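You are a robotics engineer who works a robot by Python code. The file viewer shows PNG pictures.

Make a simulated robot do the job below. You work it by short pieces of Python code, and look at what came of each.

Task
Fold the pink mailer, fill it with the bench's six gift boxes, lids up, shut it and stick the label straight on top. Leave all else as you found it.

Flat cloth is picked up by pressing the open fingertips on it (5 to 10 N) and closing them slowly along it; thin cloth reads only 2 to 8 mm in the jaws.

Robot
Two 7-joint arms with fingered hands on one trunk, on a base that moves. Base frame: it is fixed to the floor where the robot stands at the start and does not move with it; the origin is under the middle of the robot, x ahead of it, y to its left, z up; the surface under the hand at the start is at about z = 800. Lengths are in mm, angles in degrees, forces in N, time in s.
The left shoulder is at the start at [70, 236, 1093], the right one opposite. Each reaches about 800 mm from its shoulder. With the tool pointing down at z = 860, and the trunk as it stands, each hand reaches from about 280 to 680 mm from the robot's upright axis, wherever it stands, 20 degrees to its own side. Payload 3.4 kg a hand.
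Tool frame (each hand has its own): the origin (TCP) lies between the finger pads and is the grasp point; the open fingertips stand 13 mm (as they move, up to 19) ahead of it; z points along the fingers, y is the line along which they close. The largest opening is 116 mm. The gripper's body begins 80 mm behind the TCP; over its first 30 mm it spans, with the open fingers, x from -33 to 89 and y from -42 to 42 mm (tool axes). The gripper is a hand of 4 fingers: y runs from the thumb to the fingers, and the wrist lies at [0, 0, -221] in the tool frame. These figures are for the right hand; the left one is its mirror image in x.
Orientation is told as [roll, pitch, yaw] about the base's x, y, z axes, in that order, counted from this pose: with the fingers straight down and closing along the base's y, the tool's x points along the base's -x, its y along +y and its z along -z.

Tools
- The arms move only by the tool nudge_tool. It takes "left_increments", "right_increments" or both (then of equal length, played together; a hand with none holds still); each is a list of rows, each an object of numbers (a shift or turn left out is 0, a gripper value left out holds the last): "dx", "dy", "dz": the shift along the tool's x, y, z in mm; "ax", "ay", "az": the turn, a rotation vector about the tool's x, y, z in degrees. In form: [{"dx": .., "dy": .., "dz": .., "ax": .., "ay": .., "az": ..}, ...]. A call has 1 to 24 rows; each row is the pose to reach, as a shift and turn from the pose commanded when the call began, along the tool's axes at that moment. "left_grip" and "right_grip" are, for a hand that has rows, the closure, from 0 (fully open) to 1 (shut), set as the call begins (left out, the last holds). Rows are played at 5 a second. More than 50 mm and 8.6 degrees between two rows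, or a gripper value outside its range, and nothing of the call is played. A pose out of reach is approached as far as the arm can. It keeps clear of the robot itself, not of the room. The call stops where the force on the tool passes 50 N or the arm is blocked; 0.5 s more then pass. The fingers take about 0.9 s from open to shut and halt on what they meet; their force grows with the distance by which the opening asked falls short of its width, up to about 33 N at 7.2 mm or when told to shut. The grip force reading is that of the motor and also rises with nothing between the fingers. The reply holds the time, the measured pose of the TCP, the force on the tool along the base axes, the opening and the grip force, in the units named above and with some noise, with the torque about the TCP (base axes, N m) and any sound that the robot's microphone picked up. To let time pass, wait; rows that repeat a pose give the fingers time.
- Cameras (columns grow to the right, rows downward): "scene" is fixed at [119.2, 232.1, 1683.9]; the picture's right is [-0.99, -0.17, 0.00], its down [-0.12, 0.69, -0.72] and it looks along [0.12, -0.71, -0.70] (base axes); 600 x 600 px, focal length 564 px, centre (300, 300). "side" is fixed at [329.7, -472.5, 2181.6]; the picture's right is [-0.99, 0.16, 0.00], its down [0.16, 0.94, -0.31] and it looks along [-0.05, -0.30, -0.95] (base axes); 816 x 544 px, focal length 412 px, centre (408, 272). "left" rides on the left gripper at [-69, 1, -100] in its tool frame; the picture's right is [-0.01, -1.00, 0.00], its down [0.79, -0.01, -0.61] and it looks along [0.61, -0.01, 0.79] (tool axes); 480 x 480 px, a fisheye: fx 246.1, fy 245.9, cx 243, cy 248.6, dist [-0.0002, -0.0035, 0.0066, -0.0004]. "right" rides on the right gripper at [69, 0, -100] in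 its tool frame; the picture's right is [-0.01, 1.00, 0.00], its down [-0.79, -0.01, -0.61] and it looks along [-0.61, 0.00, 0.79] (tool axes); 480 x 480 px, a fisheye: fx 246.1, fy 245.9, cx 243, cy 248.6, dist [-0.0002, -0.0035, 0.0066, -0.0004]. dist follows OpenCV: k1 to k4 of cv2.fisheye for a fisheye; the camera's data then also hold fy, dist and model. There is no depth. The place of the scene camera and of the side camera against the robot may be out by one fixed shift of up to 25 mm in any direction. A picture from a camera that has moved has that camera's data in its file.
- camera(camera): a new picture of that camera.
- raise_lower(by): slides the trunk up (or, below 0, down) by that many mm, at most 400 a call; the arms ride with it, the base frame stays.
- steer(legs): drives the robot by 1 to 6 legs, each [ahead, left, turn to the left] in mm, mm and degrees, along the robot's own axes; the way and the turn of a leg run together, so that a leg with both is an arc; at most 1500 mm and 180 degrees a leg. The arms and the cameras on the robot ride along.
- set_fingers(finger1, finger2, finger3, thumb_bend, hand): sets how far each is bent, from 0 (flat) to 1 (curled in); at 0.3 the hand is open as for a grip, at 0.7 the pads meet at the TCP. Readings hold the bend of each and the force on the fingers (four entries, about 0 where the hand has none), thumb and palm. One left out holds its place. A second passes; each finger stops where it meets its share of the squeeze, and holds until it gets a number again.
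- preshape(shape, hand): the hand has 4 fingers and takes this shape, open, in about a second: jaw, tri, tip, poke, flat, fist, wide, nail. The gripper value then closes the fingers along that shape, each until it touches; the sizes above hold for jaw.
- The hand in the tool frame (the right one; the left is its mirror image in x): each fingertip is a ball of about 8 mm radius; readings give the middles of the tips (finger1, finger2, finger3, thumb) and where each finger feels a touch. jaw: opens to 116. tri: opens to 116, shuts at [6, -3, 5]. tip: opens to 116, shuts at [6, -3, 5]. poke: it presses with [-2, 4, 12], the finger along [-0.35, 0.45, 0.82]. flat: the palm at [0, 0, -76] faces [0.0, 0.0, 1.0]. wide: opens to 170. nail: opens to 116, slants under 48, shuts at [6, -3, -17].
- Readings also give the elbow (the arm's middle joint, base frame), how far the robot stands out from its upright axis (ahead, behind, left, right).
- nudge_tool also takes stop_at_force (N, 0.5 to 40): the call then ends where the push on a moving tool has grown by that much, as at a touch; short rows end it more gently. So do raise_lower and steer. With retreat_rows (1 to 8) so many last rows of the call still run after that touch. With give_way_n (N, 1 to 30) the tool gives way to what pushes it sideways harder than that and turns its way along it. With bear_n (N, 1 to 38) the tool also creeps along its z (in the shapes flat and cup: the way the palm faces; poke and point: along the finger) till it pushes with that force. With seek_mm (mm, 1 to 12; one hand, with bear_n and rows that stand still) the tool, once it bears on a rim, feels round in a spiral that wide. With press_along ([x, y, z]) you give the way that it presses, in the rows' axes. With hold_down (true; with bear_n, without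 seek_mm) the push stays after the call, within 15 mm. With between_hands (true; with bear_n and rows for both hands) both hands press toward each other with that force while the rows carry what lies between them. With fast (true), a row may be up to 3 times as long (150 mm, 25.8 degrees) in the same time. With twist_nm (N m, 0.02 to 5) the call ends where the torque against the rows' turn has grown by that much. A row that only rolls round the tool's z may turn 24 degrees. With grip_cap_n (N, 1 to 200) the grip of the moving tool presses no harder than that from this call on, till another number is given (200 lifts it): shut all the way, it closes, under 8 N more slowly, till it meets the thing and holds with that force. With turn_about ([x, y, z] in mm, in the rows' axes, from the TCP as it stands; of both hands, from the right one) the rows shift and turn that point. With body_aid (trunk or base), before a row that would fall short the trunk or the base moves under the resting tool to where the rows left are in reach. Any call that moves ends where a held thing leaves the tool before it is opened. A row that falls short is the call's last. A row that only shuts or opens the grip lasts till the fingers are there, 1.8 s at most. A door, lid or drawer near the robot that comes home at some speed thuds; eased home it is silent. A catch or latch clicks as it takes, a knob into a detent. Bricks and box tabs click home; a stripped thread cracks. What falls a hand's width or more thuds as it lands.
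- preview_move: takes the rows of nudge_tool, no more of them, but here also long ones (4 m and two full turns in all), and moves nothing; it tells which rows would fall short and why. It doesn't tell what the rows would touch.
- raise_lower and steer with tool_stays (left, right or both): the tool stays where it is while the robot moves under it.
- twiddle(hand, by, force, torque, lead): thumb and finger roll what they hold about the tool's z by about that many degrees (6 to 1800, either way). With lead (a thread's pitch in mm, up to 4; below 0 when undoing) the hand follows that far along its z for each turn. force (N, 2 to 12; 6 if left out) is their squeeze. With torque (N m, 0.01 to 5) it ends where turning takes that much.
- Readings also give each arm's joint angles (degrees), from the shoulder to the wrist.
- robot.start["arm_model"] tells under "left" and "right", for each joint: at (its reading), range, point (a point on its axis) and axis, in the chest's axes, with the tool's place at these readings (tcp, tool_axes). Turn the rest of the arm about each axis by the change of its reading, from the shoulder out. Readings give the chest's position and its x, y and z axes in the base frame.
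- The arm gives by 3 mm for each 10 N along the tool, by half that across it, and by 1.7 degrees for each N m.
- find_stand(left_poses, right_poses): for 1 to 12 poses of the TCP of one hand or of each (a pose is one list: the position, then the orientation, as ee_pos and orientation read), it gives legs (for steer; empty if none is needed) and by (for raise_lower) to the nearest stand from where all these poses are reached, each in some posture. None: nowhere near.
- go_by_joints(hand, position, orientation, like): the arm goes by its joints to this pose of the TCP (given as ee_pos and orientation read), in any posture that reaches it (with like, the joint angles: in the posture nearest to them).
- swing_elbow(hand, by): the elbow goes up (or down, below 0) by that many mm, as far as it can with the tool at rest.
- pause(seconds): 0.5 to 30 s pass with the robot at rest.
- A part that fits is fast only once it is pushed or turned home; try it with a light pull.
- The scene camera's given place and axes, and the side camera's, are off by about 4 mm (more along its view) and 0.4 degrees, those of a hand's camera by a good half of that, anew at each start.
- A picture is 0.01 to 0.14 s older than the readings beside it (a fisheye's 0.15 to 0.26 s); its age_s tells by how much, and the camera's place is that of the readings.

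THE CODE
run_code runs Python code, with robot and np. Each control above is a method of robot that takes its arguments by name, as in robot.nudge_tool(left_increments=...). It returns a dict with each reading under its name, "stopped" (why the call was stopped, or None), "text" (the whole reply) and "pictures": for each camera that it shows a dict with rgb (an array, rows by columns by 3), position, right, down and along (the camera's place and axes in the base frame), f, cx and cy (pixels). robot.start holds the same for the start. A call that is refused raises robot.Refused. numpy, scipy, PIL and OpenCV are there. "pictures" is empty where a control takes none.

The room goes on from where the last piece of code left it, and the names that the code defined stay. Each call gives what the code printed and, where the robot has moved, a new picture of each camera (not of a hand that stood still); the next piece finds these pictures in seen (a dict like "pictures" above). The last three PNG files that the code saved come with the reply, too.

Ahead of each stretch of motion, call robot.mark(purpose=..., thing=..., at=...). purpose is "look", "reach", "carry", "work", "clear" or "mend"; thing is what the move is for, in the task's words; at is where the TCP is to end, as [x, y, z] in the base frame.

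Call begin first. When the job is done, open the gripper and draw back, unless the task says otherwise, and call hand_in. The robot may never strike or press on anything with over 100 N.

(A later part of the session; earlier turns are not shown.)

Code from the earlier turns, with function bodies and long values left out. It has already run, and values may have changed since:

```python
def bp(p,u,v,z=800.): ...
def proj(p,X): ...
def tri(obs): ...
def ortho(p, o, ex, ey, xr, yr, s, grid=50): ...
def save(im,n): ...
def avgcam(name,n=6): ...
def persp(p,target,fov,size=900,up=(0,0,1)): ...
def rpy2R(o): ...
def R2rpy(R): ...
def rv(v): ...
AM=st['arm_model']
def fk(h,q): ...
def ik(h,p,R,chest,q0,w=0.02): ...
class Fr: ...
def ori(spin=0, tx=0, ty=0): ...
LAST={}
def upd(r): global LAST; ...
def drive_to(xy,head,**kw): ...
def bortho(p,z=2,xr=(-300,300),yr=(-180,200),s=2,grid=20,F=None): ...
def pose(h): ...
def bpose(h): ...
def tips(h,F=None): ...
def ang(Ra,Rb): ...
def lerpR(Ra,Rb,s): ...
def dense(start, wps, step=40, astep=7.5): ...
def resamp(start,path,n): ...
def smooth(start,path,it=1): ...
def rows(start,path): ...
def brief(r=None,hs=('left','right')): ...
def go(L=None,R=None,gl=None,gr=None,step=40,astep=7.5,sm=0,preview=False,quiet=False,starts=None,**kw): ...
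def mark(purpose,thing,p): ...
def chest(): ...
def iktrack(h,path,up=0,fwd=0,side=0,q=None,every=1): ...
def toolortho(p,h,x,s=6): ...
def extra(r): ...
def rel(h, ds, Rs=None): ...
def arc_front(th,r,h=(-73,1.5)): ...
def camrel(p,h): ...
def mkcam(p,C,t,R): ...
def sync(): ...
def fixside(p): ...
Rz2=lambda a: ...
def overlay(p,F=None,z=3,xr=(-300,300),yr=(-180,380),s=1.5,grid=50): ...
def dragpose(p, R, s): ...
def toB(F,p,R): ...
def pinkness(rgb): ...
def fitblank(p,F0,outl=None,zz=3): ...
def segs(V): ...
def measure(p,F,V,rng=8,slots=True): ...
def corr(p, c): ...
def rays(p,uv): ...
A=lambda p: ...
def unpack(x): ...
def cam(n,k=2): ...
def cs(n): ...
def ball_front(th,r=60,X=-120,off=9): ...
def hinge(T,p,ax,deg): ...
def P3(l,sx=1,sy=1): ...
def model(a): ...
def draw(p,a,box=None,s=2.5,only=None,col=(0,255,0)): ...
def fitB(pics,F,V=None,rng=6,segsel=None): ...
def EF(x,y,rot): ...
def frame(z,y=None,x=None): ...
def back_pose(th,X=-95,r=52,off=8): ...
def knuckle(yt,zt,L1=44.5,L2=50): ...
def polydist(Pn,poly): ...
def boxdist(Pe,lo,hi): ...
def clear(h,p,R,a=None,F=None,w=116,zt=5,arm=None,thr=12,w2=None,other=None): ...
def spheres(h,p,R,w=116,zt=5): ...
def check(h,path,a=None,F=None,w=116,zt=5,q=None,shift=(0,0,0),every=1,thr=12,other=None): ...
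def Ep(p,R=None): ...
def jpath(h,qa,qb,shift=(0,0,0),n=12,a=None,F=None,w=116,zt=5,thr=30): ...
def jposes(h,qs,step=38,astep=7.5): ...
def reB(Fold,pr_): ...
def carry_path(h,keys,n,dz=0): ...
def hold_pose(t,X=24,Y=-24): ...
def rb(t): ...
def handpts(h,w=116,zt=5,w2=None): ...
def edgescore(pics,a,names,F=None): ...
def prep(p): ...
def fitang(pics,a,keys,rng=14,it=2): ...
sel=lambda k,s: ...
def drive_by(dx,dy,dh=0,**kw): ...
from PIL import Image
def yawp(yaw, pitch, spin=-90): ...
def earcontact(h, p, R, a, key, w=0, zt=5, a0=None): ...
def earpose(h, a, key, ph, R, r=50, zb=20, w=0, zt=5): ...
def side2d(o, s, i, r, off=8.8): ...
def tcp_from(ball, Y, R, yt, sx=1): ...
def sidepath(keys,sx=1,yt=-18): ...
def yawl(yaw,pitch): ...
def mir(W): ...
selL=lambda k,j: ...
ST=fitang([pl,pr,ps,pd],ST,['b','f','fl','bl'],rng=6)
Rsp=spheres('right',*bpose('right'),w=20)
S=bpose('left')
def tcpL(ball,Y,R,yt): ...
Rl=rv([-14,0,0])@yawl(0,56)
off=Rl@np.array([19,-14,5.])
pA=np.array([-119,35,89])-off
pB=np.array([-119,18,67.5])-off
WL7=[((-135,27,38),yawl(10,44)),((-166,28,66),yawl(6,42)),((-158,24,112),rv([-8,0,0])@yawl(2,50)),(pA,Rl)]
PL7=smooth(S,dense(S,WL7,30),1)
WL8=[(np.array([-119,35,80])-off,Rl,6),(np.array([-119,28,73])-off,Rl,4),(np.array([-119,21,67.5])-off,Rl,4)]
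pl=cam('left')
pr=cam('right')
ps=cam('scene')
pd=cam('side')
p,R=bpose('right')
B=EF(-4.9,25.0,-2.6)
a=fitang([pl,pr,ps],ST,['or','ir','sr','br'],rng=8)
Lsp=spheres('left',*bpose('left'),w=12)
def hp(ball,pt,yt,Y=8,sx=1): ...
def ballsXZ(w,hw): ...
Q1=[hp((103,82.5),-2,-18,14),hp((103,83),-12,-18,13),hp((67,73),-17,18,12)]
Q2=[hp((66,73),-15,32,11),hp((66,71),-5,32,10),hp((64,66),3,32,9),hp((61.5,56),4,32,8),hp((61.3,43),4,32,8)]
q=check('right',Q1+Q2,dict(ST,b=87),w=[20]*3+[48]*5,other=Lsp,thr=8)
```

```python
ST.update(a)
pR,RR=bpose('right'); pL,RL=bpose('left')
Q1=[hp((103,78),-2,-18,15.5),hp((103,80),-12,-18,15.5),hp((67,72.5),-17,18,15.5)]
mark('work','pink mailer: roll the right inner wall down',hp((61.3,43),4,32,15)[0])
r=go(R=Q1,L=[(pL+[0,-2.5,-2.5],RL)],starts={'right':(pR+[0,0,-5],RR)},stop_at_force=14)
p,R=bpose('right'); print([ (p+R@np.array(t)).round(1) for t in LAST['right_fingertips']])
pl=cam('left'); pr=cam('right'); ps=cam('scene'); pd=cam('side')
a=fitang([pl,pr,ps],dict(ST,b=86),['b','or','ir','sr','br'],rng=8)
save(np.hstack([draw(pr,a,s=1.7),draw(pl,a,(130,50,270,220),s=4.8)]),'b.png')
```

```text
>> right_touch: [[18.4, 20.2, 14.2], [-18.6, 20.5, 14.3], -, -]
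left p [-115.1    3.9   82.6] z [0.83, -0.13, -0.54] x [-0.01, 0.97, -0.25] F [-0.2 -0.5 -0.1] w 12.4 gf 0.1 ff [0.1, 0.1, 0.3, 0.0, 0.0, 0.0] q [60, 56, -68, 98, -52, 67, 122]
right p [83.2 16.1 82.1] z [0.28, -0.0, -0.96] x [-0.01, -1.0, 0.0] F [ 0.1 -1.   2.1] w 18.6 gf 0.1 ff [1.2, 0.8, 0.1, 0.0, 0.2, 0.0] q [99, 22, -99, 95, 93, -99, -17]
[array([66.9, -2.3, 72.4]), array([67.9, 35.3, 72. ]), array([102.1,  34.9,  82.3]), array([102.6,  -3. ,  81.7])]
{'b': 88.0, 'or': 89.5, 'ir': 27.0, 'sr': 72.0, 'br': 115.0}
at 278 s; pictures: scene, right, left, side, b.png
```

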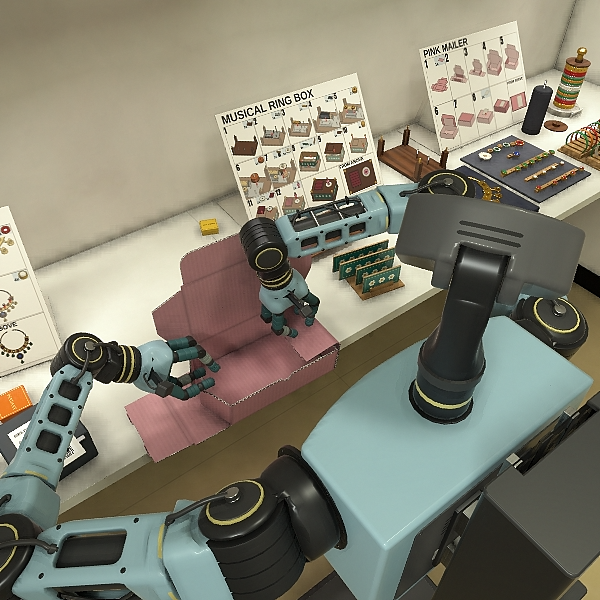

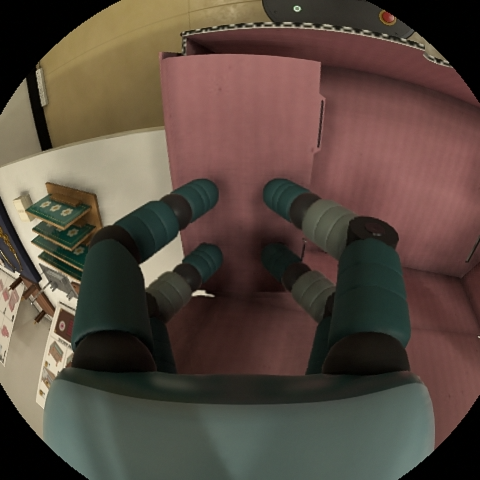

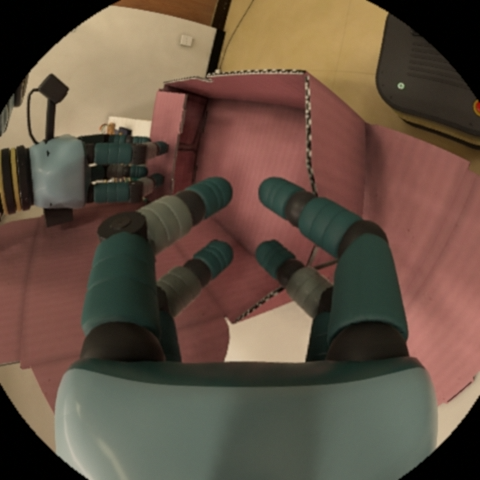

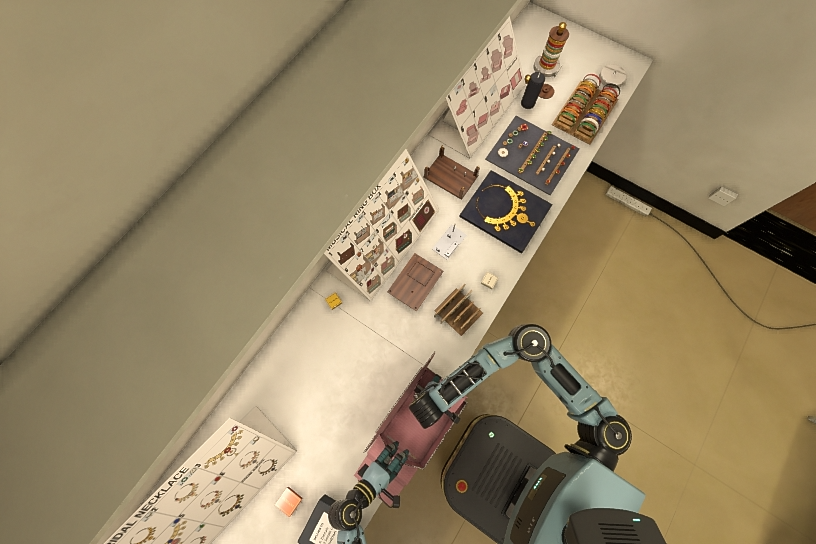

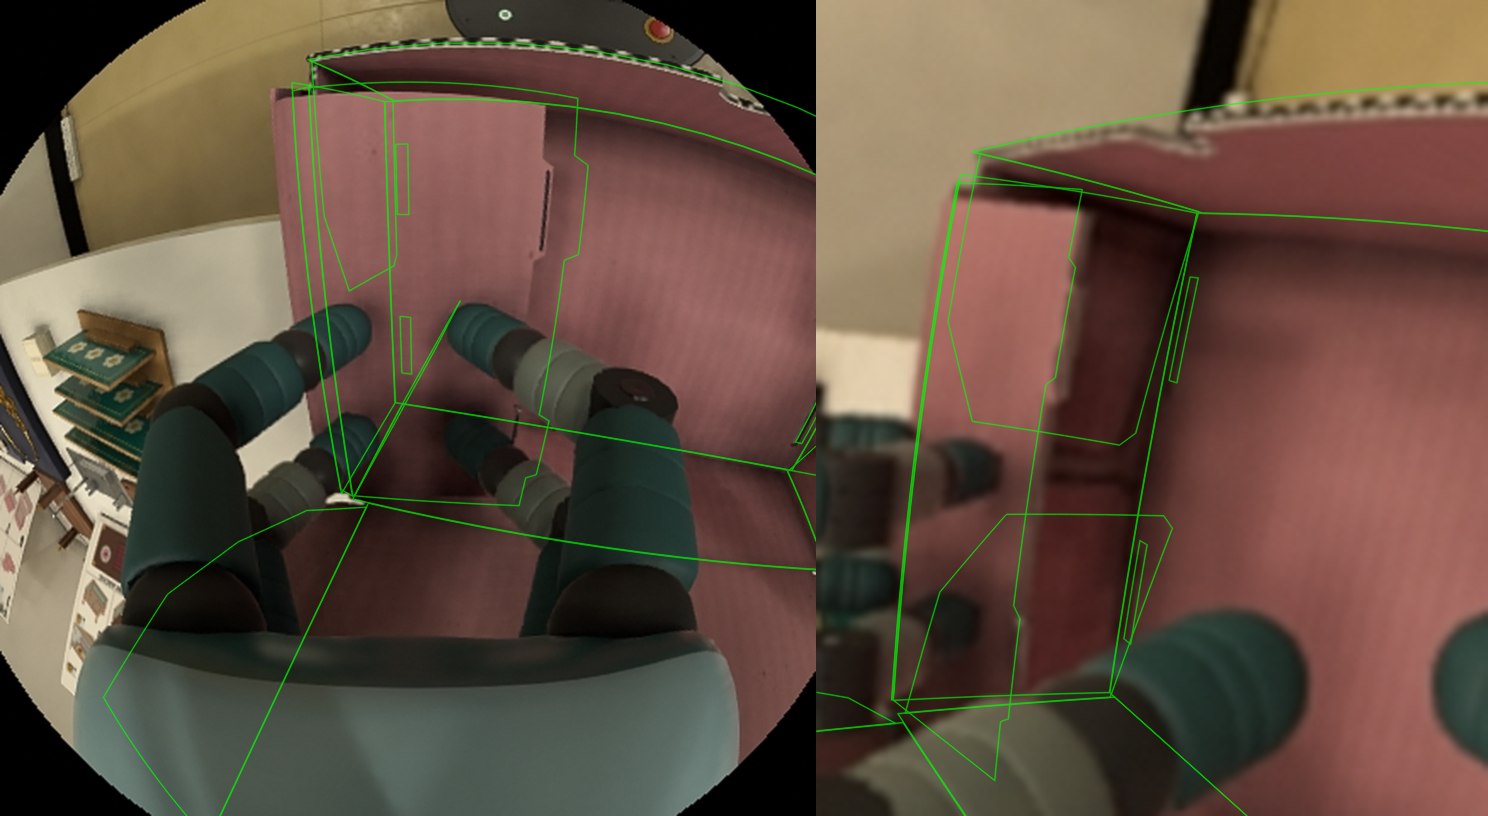

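```python
B=fitB([ps,pd],EF(-4.9,28,-2.3),rng=4,segsel=selL)
p,R=bpose('right'); print(p); Y=p[1]
r=go(R=[hp((67.5,72.3),-15,26,Y)],gr=1-36/116,quiet=True)
Q2=[hp((68,72),-13,34,Y),hp((68,71),-5,34,Y),hp((66,68),3,34,Y),hp((61,64),5,34,Y),hp((58,55),5,34,Y),hp((57.5,46),4,34,Y)]
for w in Q2: print(ballsXZ(w,34))
r=go(R=Q2,gr=1-52/116,step=14)
p,R=bpose('right'); print([ (p+R@np.array(t)).round(1) for t in LAST['right_fingertips']])
pl=cam('left'); pr=cam('right'); ps=cam('scene'); pd=cam('side')
B=fitB([ps,pd],B,rng=6,segsel=selL)
a=fitang([pl,pr,ps],dict(ST,b=87,br=91,sr=88,ir=40,**{'or':89}),['b','or','ir','sr','f'],rng=12)
brief(hs=['left'])
save(np.hstack([draw(pr,a,s=1.7),draw(pl,a,(130,50,270,220),s=4.8)]),'b.png')
```

```text
fit 46 0.22 E [-3.8 25.6  0. ] -3.62
[81.9 16.9 82.1]
  >> left_touch: [-, -, [24.1, -29.9, -7.1], -]
  >> right_touch: [[17.9, 33.1, 13.2], [-19.5, 32.0, 13.3], -, -]
[array([68., 72.]), array([134.,  87.])]
[array([68., 71.]), array([136.,  77.])]
[array([66., 68.]), array([134.,  64.])]
[array([61., 64.]), array([129.,  58.])]
[array([58., 55.]), array([126.,  49.])]
[array([58., 46.]), array([125.,  41.])]
  >> left_touch: [-, -, [24.5, -28.8, -6.3], -]
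  >> right_touch: [[19.0, 28.7, 10.2], [-19.5, 30.0, 9.7], -, -]
right p [92.4 15.6 47.8] z [-0.07, 0.0, -1.0] x [0.0, -1.0, -0.0] F [0.3 0.3 2.5] w 50.9 gf 0.1 ff [0.8, 1.7, 0.0, 0.0, 0.1, 0.0] q [91, 40, -95, 105, 91, -82, -22]
[array([58.6, -4.4, 44.8]), array([58.2, 34.1, 45.9]), array([125.6,  34.7,  41. ]), array([126.1,  -2.6,  39.6])]
fit 46 0.2 E [-3.5 26.4  0. ] -3.42
{'b': 86.5, 'or': 88.0, 'ir': 42.0, 'sr': 87.0, 'f': 86.0}
left p [-116.4    1.    82.8] z [0.83, -0.12, -0.54] x [-0.02, 0.97, -0.25] F [-0.1 -0.5  0.6] w 12.9 gf 0.1 ff [0.1, 0.0, 0.7, 0.0, 0.0, 0.0] q [60, 56, -68, 98, -52, 67, 122]
at 281 s; pictures: scene, right, side, b.png
```

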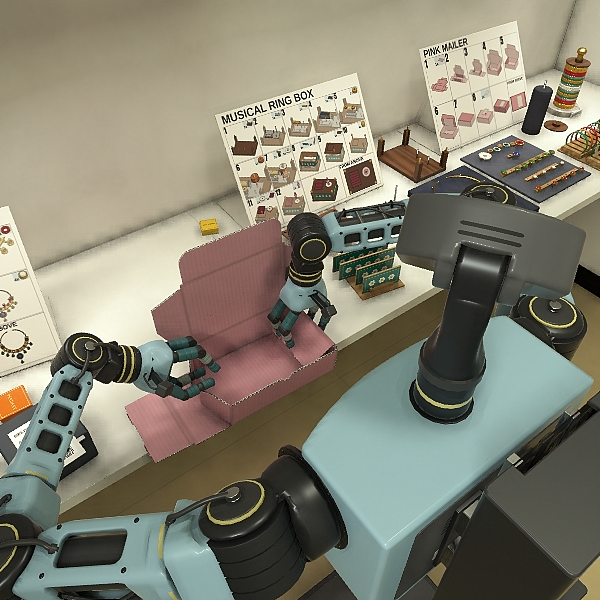

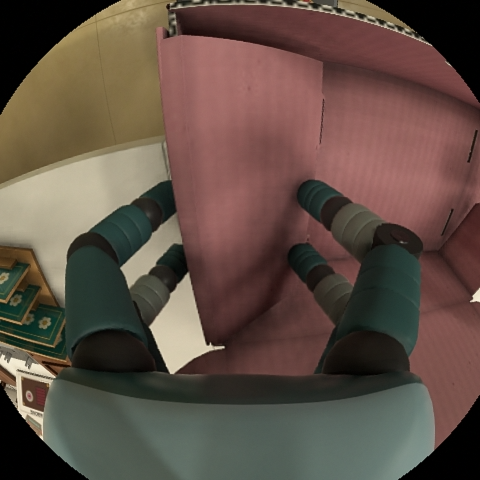

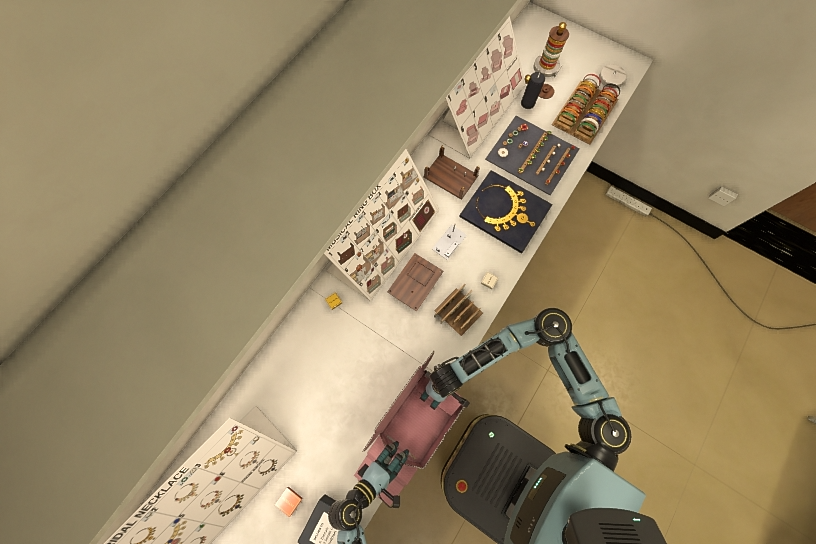

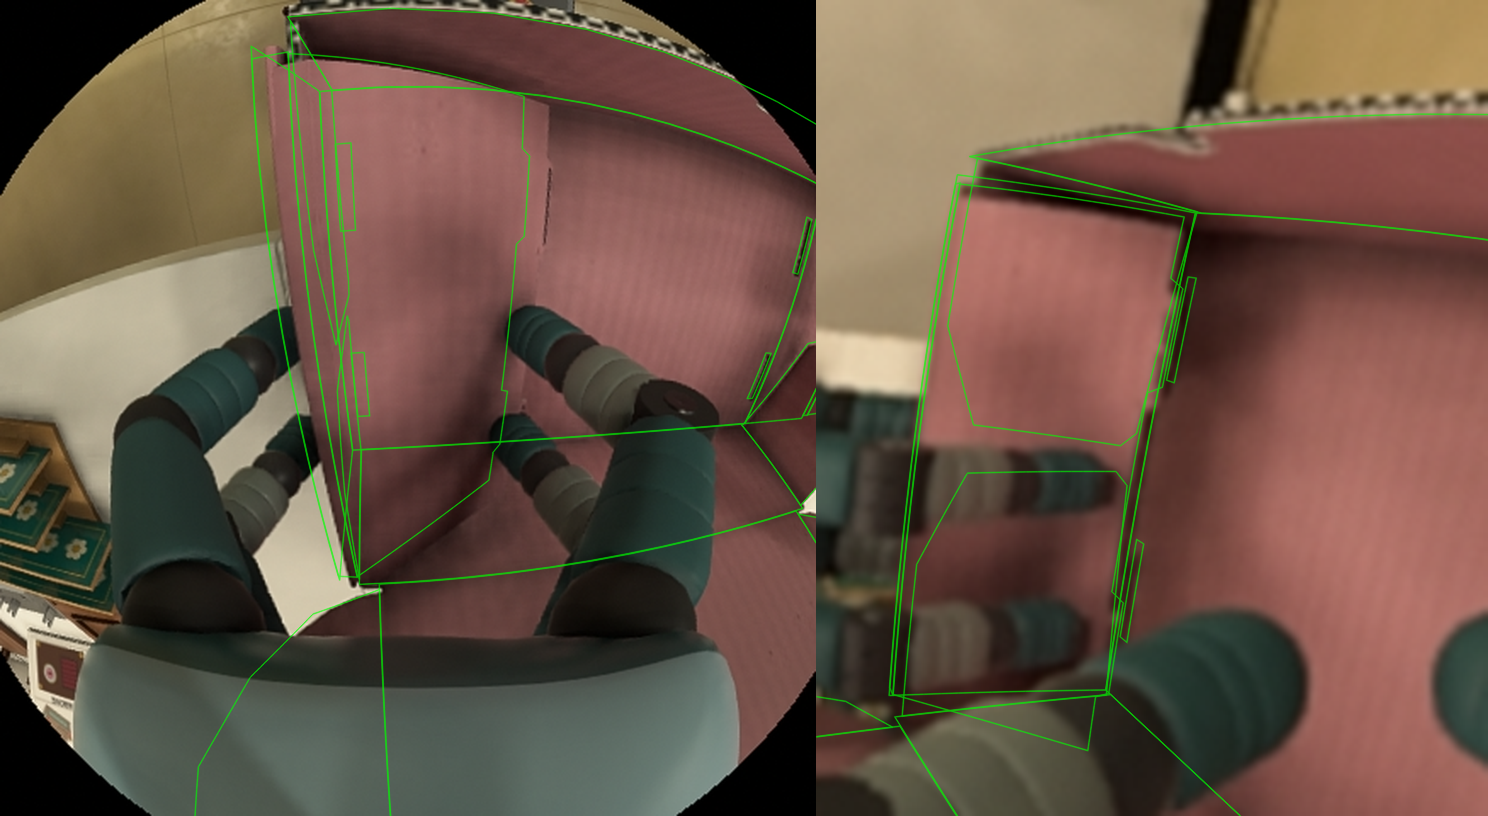

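```python
p,R=bpose('right'); Y=p[1]
mark('work','pink mailer: press the right inner wall out against the ears',(112.7,Y,32))
r=go(R=[hp((125.3,37),2,-23,Y),hp((125.3,35),2,-23,Y)],gr=1-30/116)
print(LAST['right_bend'])
r=go(R=[hp((124.8,30),0,-12,Y),hp((124.8,27),0,-12,Y),hp((124.8,27),0,-12,Y),hp((124.8,27),0,-12,Y)],gr=1,grip_cap_n=25)
print(r['text'])
p,R=bpose('right'); print([ (p+R@np.array(t)).round(1) for t in LAST['right_fingertips']])
pl=cam('left'); pr=cam('right'); ps=cam('scene'); pd=cam('side')
B=fitB([ps,pd],B,rng=8,segsel=selL)
a=dict(ST,b=87,br=90,fr=90,sr=90,ir=90,f=86,**{'or':90})
save(np.hstack([draw(pr,a,s=1.7),draw(pl,a,(130,50,270,220),s=4.8)]),'b.png')
```

```text
>> left_touch: [-, -, [23.9, -28.3, -6.5], -]
  >> right_touch: [[19.0, 11.0, 5.5], [-18.6, 10.7, 6.1], [-19.1, -10.7, 4.1], [19.1, -9.9, 2.9]]
right p [104.1  15.3  41.7] z [-0.03, 0.0, -1.0] x [-0.0, -1.0, 0.0] F [-0.2  0.6  0. ] w 24.7 gf 2.1 ff [1.0, 1.0, 1.2, 0.0, 0.3, 0.0] q [91, 40, -96, 105, 90, -82, -22]
[0.64, 0.64, 0.64, 0.62]
  >> right_touch: [[19.0, 5.9, 1.0], [-17.8, 5.7, 1.4], [-19.2, -3.3, 1.3], [19.2, -3.0, 1.2]]
right p [112.   14.4  31.8] z [-0.0, 0.0, -1.0] x [-0.0, -1.0, 0.0] F [-0.4 -0.1 -0.2] w 17.9 gf 24.7 ff [16.1, 16.0, 17.5, 0.0, 14.9, 0.0] q [90, 40, -98, 105, 88, -83, -22]
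t: 284.7
left_ee_pos: [374.8, -358.2, 882.6]
left_orientation: [56.2, -14.3, 135.0]
left_force: [-0.7, 0.6, -0.1]
left_mean force: [0.12, 0.09, 0.4]
left_torque: [0.04, 0.02, 0.02]
left_gripper_width: 13.3
left_finger_force: 0.1
left_shape: jaw
left_bend: [0.66, 0.66, 0.66, 0.65]
left_finger forces: [0.0, 0.0, 0.1, 0.0, 0.1, 0.1]
left_fingertips: [[-18.8, 12.4, 4.5], [18.8, 13.2, 3.8], [18.8, -13.9, 3.9], [-18.6, -13.7, 3.8]]
left_joint angles: [60.1, 56.3, -67.7, 97.5, -52.0, 66.6, 121.7]
left_elbow: [452.9, 47.3, 1018.6]
right_ee_pos: [219.5, -526.0, 831.8]
right_orientation: [0.1, 0.0, -46.3]
right_force: [0.2, 0.4, -0.2]
right_mean force: [-0.05, -0.11, -0.18]
right_torque: [-0.02, -0.05, -0.05]
right_gripper_width: 17.9
right_finger_force: 24.7
right_shape: jaw
right_bend: [0.69, 0.69, 0.71, 0.66]
right_finger forces: [16.1, 16.0, 17.5, 0.0, 14.9, 0.0]
right_fingertips: [[19.6, 11.4, 0.7], [-19.6, 10.6, 0.7], [-19.0, -8.0, 0.6], [18.6, -8.3, -0.5]]
right_touch: [[19.0, 5.9, 1.0], [-17.8, 5.7, 1.4], [-19.2, -3.3, 1.3], [19.2, -3.0, 1.2]]
right_joint angles: [90.5, 40.2, -97.6, 105.3, 88.3, -82.7, -22.1]
right_elbow: [-74.1, -609.6, 1093.6]
right joints allow a turn about the tool's z of: [190.0, -150.0]
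trunk travel left (down, up): [-599.0, 341.0]
robot x, y, heading: [-18.5, -121.1, -43.7]
stands out: [535.0, 263.0, 521.0, 456.0]
chest position: [-16.8, -123.1, 1093.6]
chest axes: [[0.7236, -0.6902, -0.0029], [0.6902, 0.7236, -0.0003], [0.0023, -0.0018, 1.0]]
[array([100.5,  -5.1,  31.1]), array([101.5,  34.1,  31.1]), array([120. ,  33.4,  31.2]), array([120.2,  -4.2,  32.3])]
fit 48 0.41 E [-4.8 29.2  0. ] -4.72
at 285 s; pictures: scene, right, side, b.png
```

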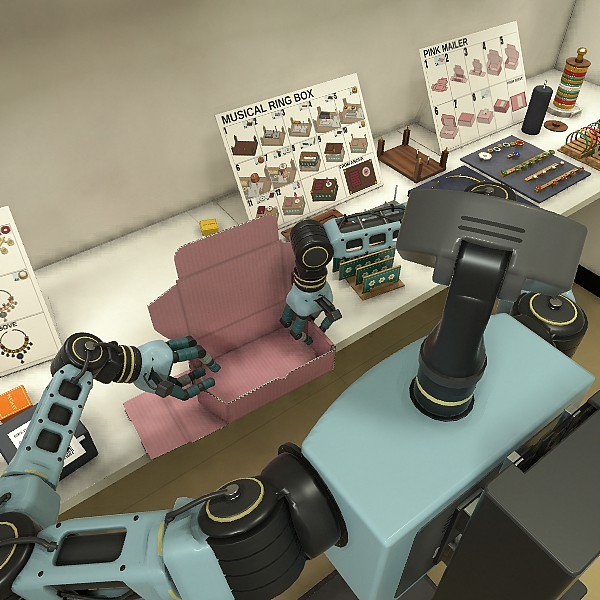

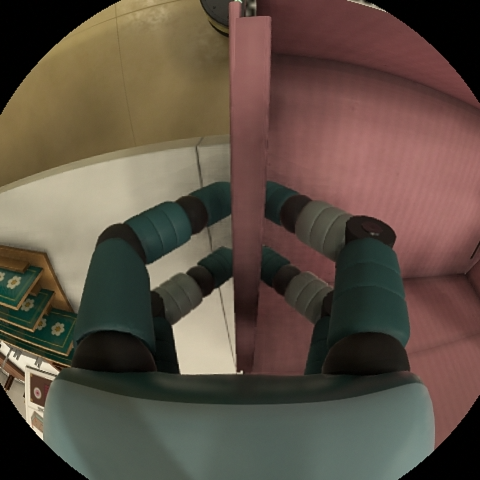

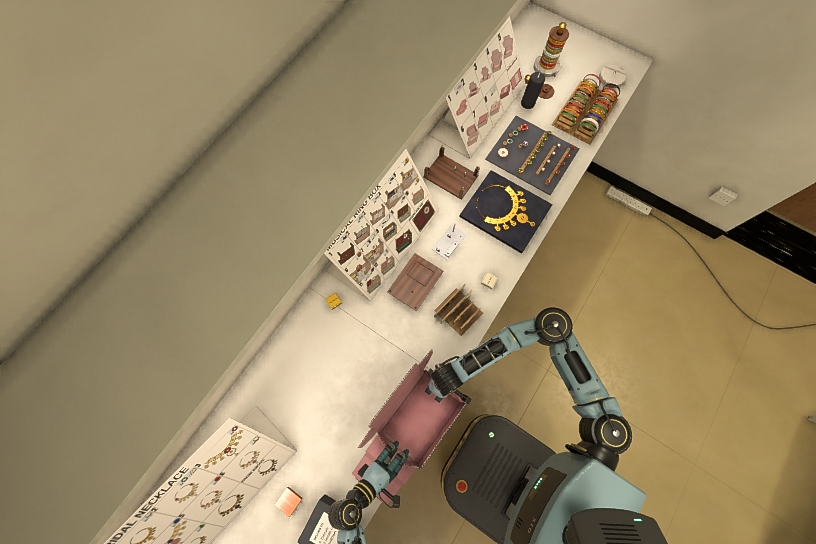

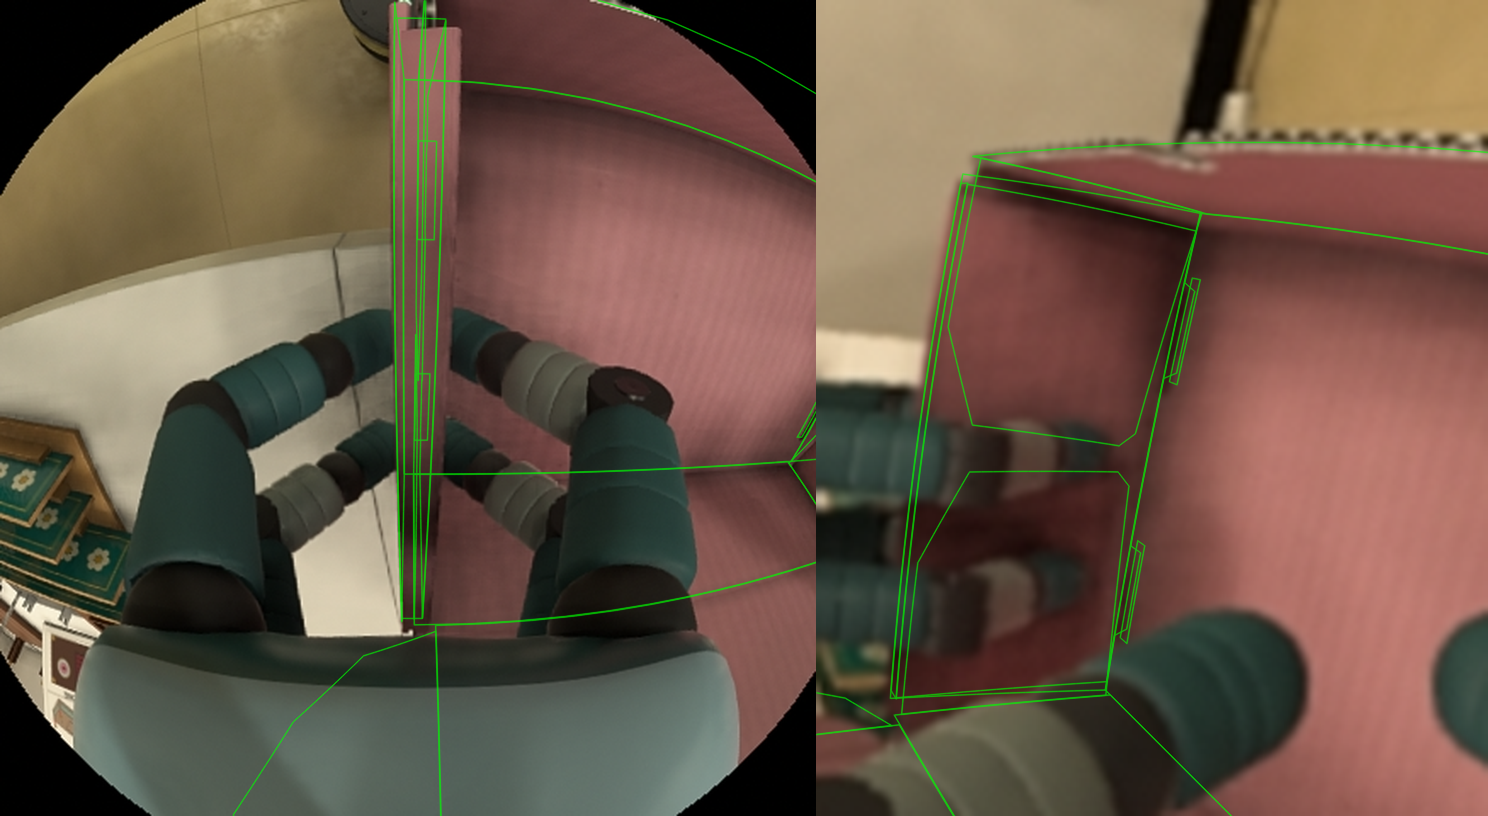

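```python
pl=cam('left',6); pr=cam('right',4); ps=cam('scene',4)
def enh(p,box,s,name,g=1.0):
    im=Image.fromarray(p['rgb']).crop(box); im=np.array(im.resize((int(im.width*s),int(im.height*s)),Image.BICUBIC)).astype(float)
    lo,hi=np.percentile(im,1),np.percentile(im,99.5); im=np.clip((im-lo)/(hi-lo),0,1)**g*255; save(im.astype(np.uint8),name)
enh(pl,(140,70,240,210),8,'a.png',0.7); enh(pr,(200,0,320,200),6,'b.png',0.8); enh(ps,(270,300,345,385),12,'c.png',0.8)
```

```text
at 285 s; pictures: a.png, b.png, c.png
```

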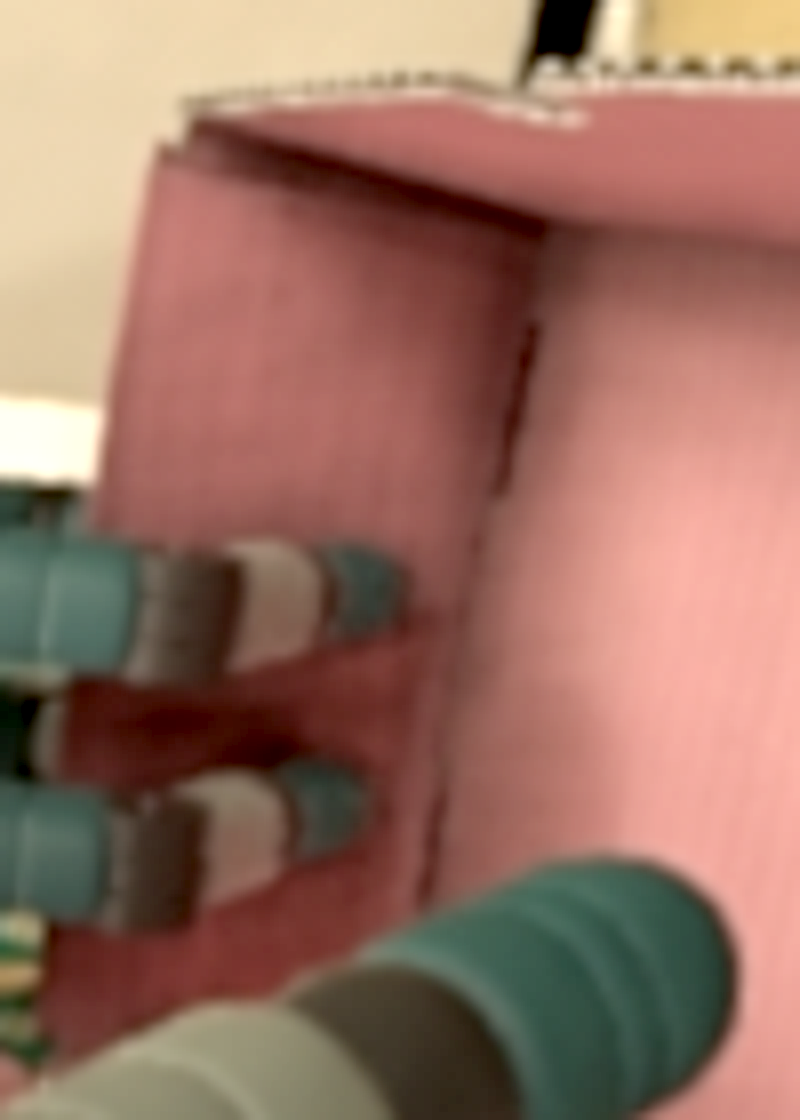

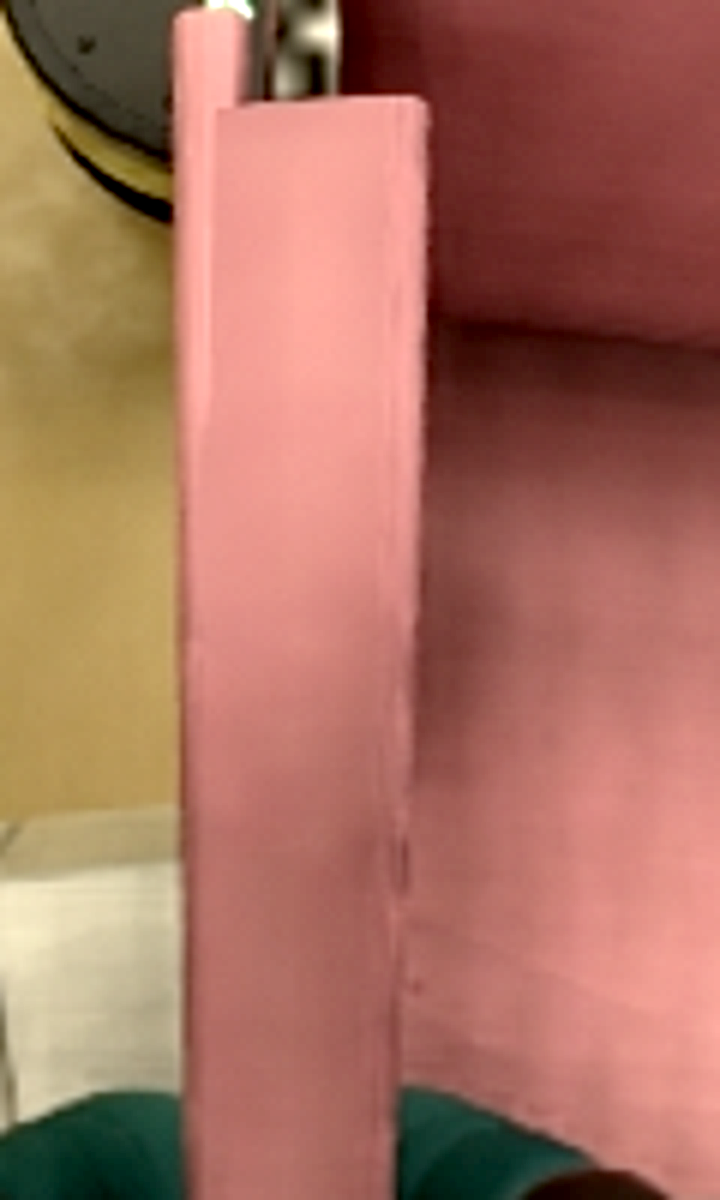

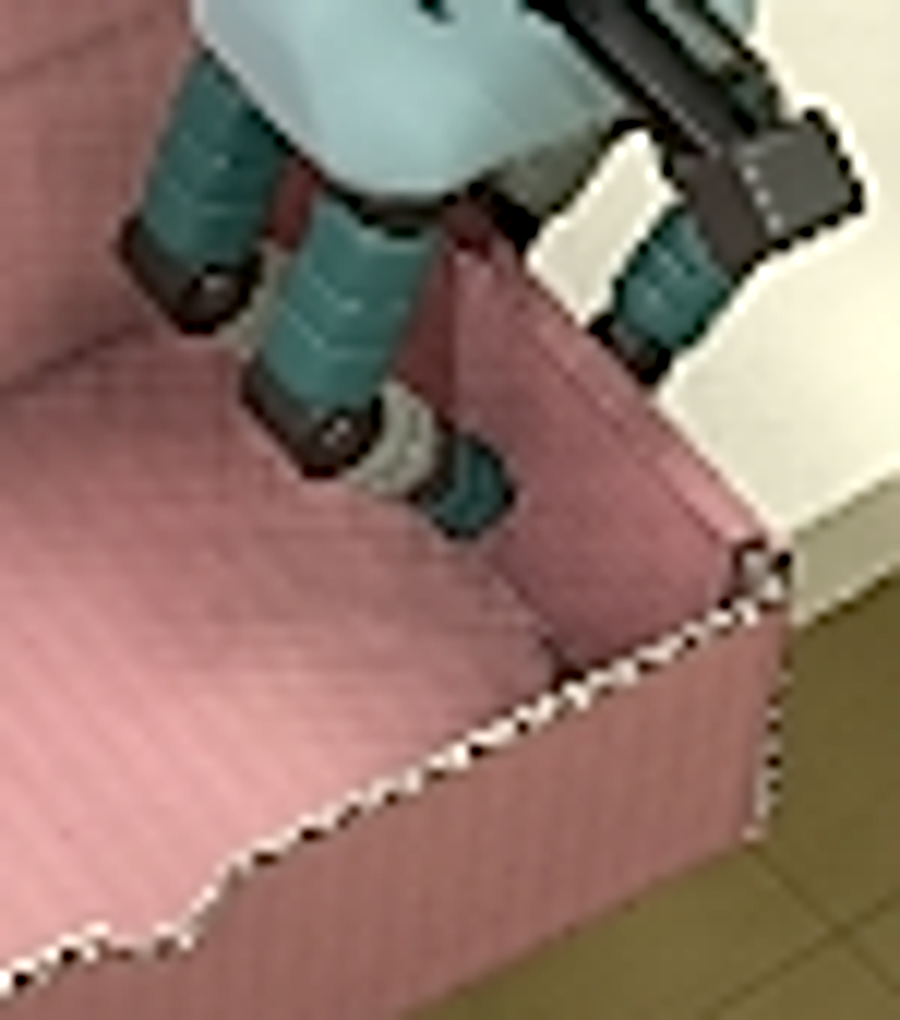

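```python
p,R=bpose('right')
mark('work','pink mailer: press the right wall top down',(112,p[1],85))
r=go(R=[(p,R)]*2,gr=1-17/116)
print(LAST['right_fingertips'],r.get('right_touch'))
pl=cam('left',4); pr=cam('right',4)
enh(pl,(140,70,240,210),7,'a.png',0.7); enh(pr,(170,0,350,300),4,'b.png',0.8)
```

```text
>> right_touch: [[19.0, 7.6, 1.4], [-18.8, 6.3, 2.3], [-18.9, -3.1, 1.9], [19.6, -2.9, 0.5]]
right p [113.1  14.1  31.8] z [-0.0, -0.0, -1.0] x [0.02, -1.0, -0.0] F [-0.5  0.5 -0.8] w 18.1 gf 0.0 ff [1.4, 1.6, 1.7, 0.1, 1.8, 0.0] q [90, 40, -98, 105, 88, -83, -22]
[[19.8, 12.5, 1.7], [-19.3, 12.2, 2.8], [-19.5, -10.4, 2.4], [19.3, -10.2, 0.7]] [[19.0, 7.6, 1.4], [-18.8, 6.3, 2.3], [-18.9, -3.1, 1.9], [19.6, -2.9, 0.5]]
at 286 s; pictures: scene, side, a.png, b.png
```

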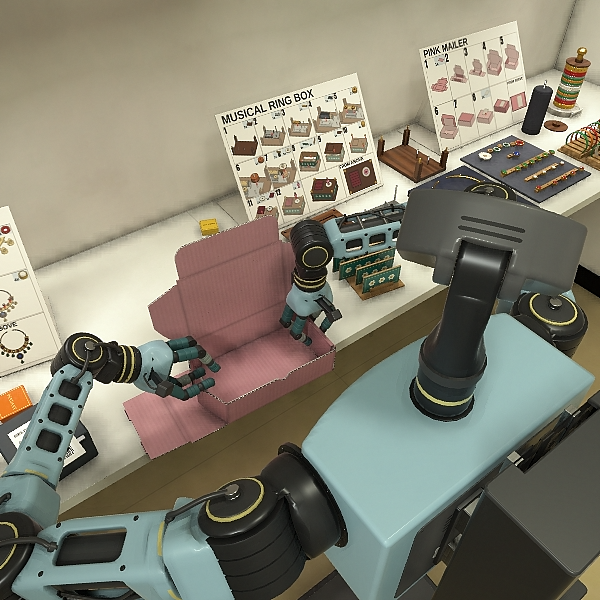

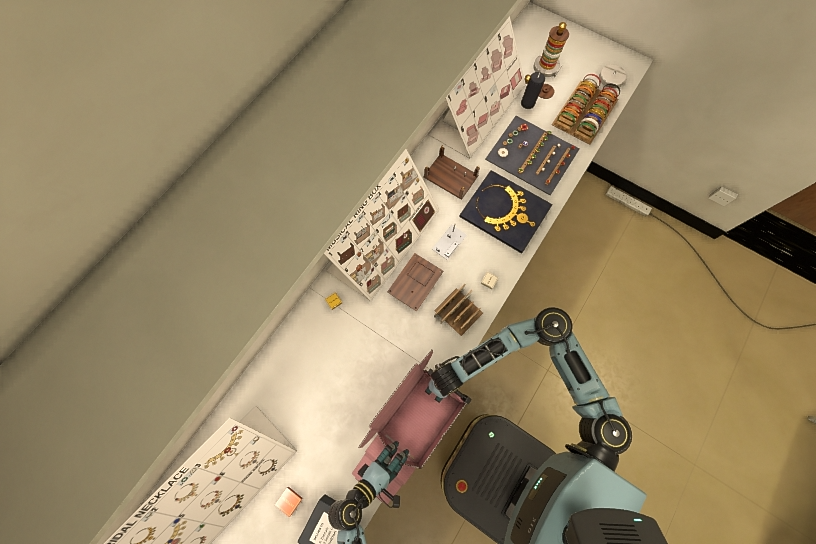

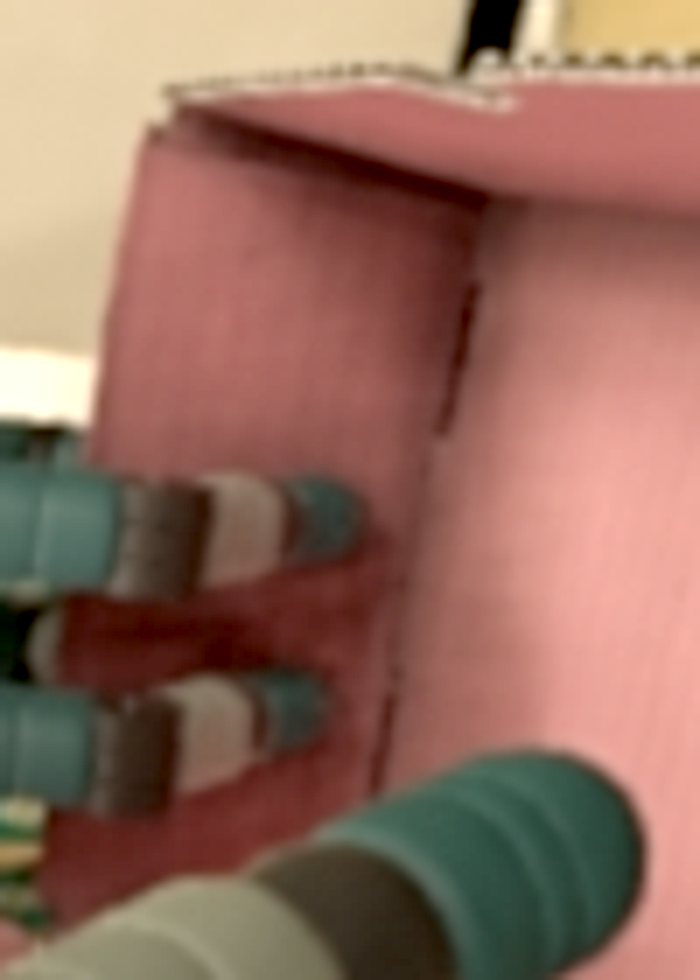

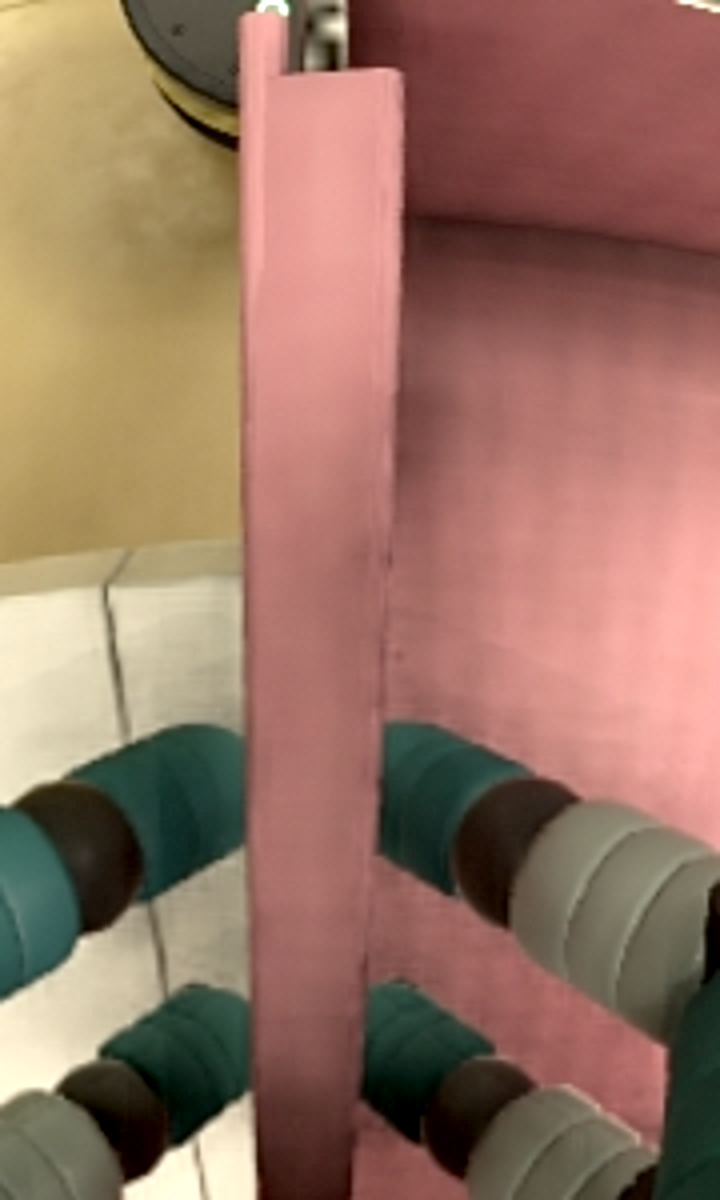

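```python
p,R=bpose('right')
r=go(R=[(p,R)]*2,gr=1-24/116)
print(LAST['right_fingertips'],r.get('right_touch'))
pl=cam('left',4); pr=cam('right',4)
enh(pl,(140,70,240,210),7,'a.png',0.7); enh(pr,(170,0,350,300),4,'b.png',0.8)
```

```text
>> right_touch: [[19.5, 8.1, 2.4], [-18.3, 6.8, 1.4], [-18.6, -5.1, 1.1], [19.4, -3.3, 0.5]]
right p [113.   14.2  31.8] z [-0.0, -0.0, -1.0] x [0.02, -1.0, 0.0] F [ 0.4 -0.4 -0.8] w 25.1 gf 0.1 ff [0.8, 0.9, 0.8, 0.0, 0.6, 0.0] q [90, 40, -98, 105, 88, -83, -22]
[[19.3, 15.3, 2.0], [-18.8, 14.5, 0.6], [-19.0, -12.3, 1.5], [19.9, -10.9, -0.1]] [[19.5, 8.1, 2.4], [-18.3, 6.8, 1.4], [-18.6, -5.1, 1.1], [19.4, -3.3, 0.5]]
at 287 s; pictures: scene, right, side, a.png, b.png
```

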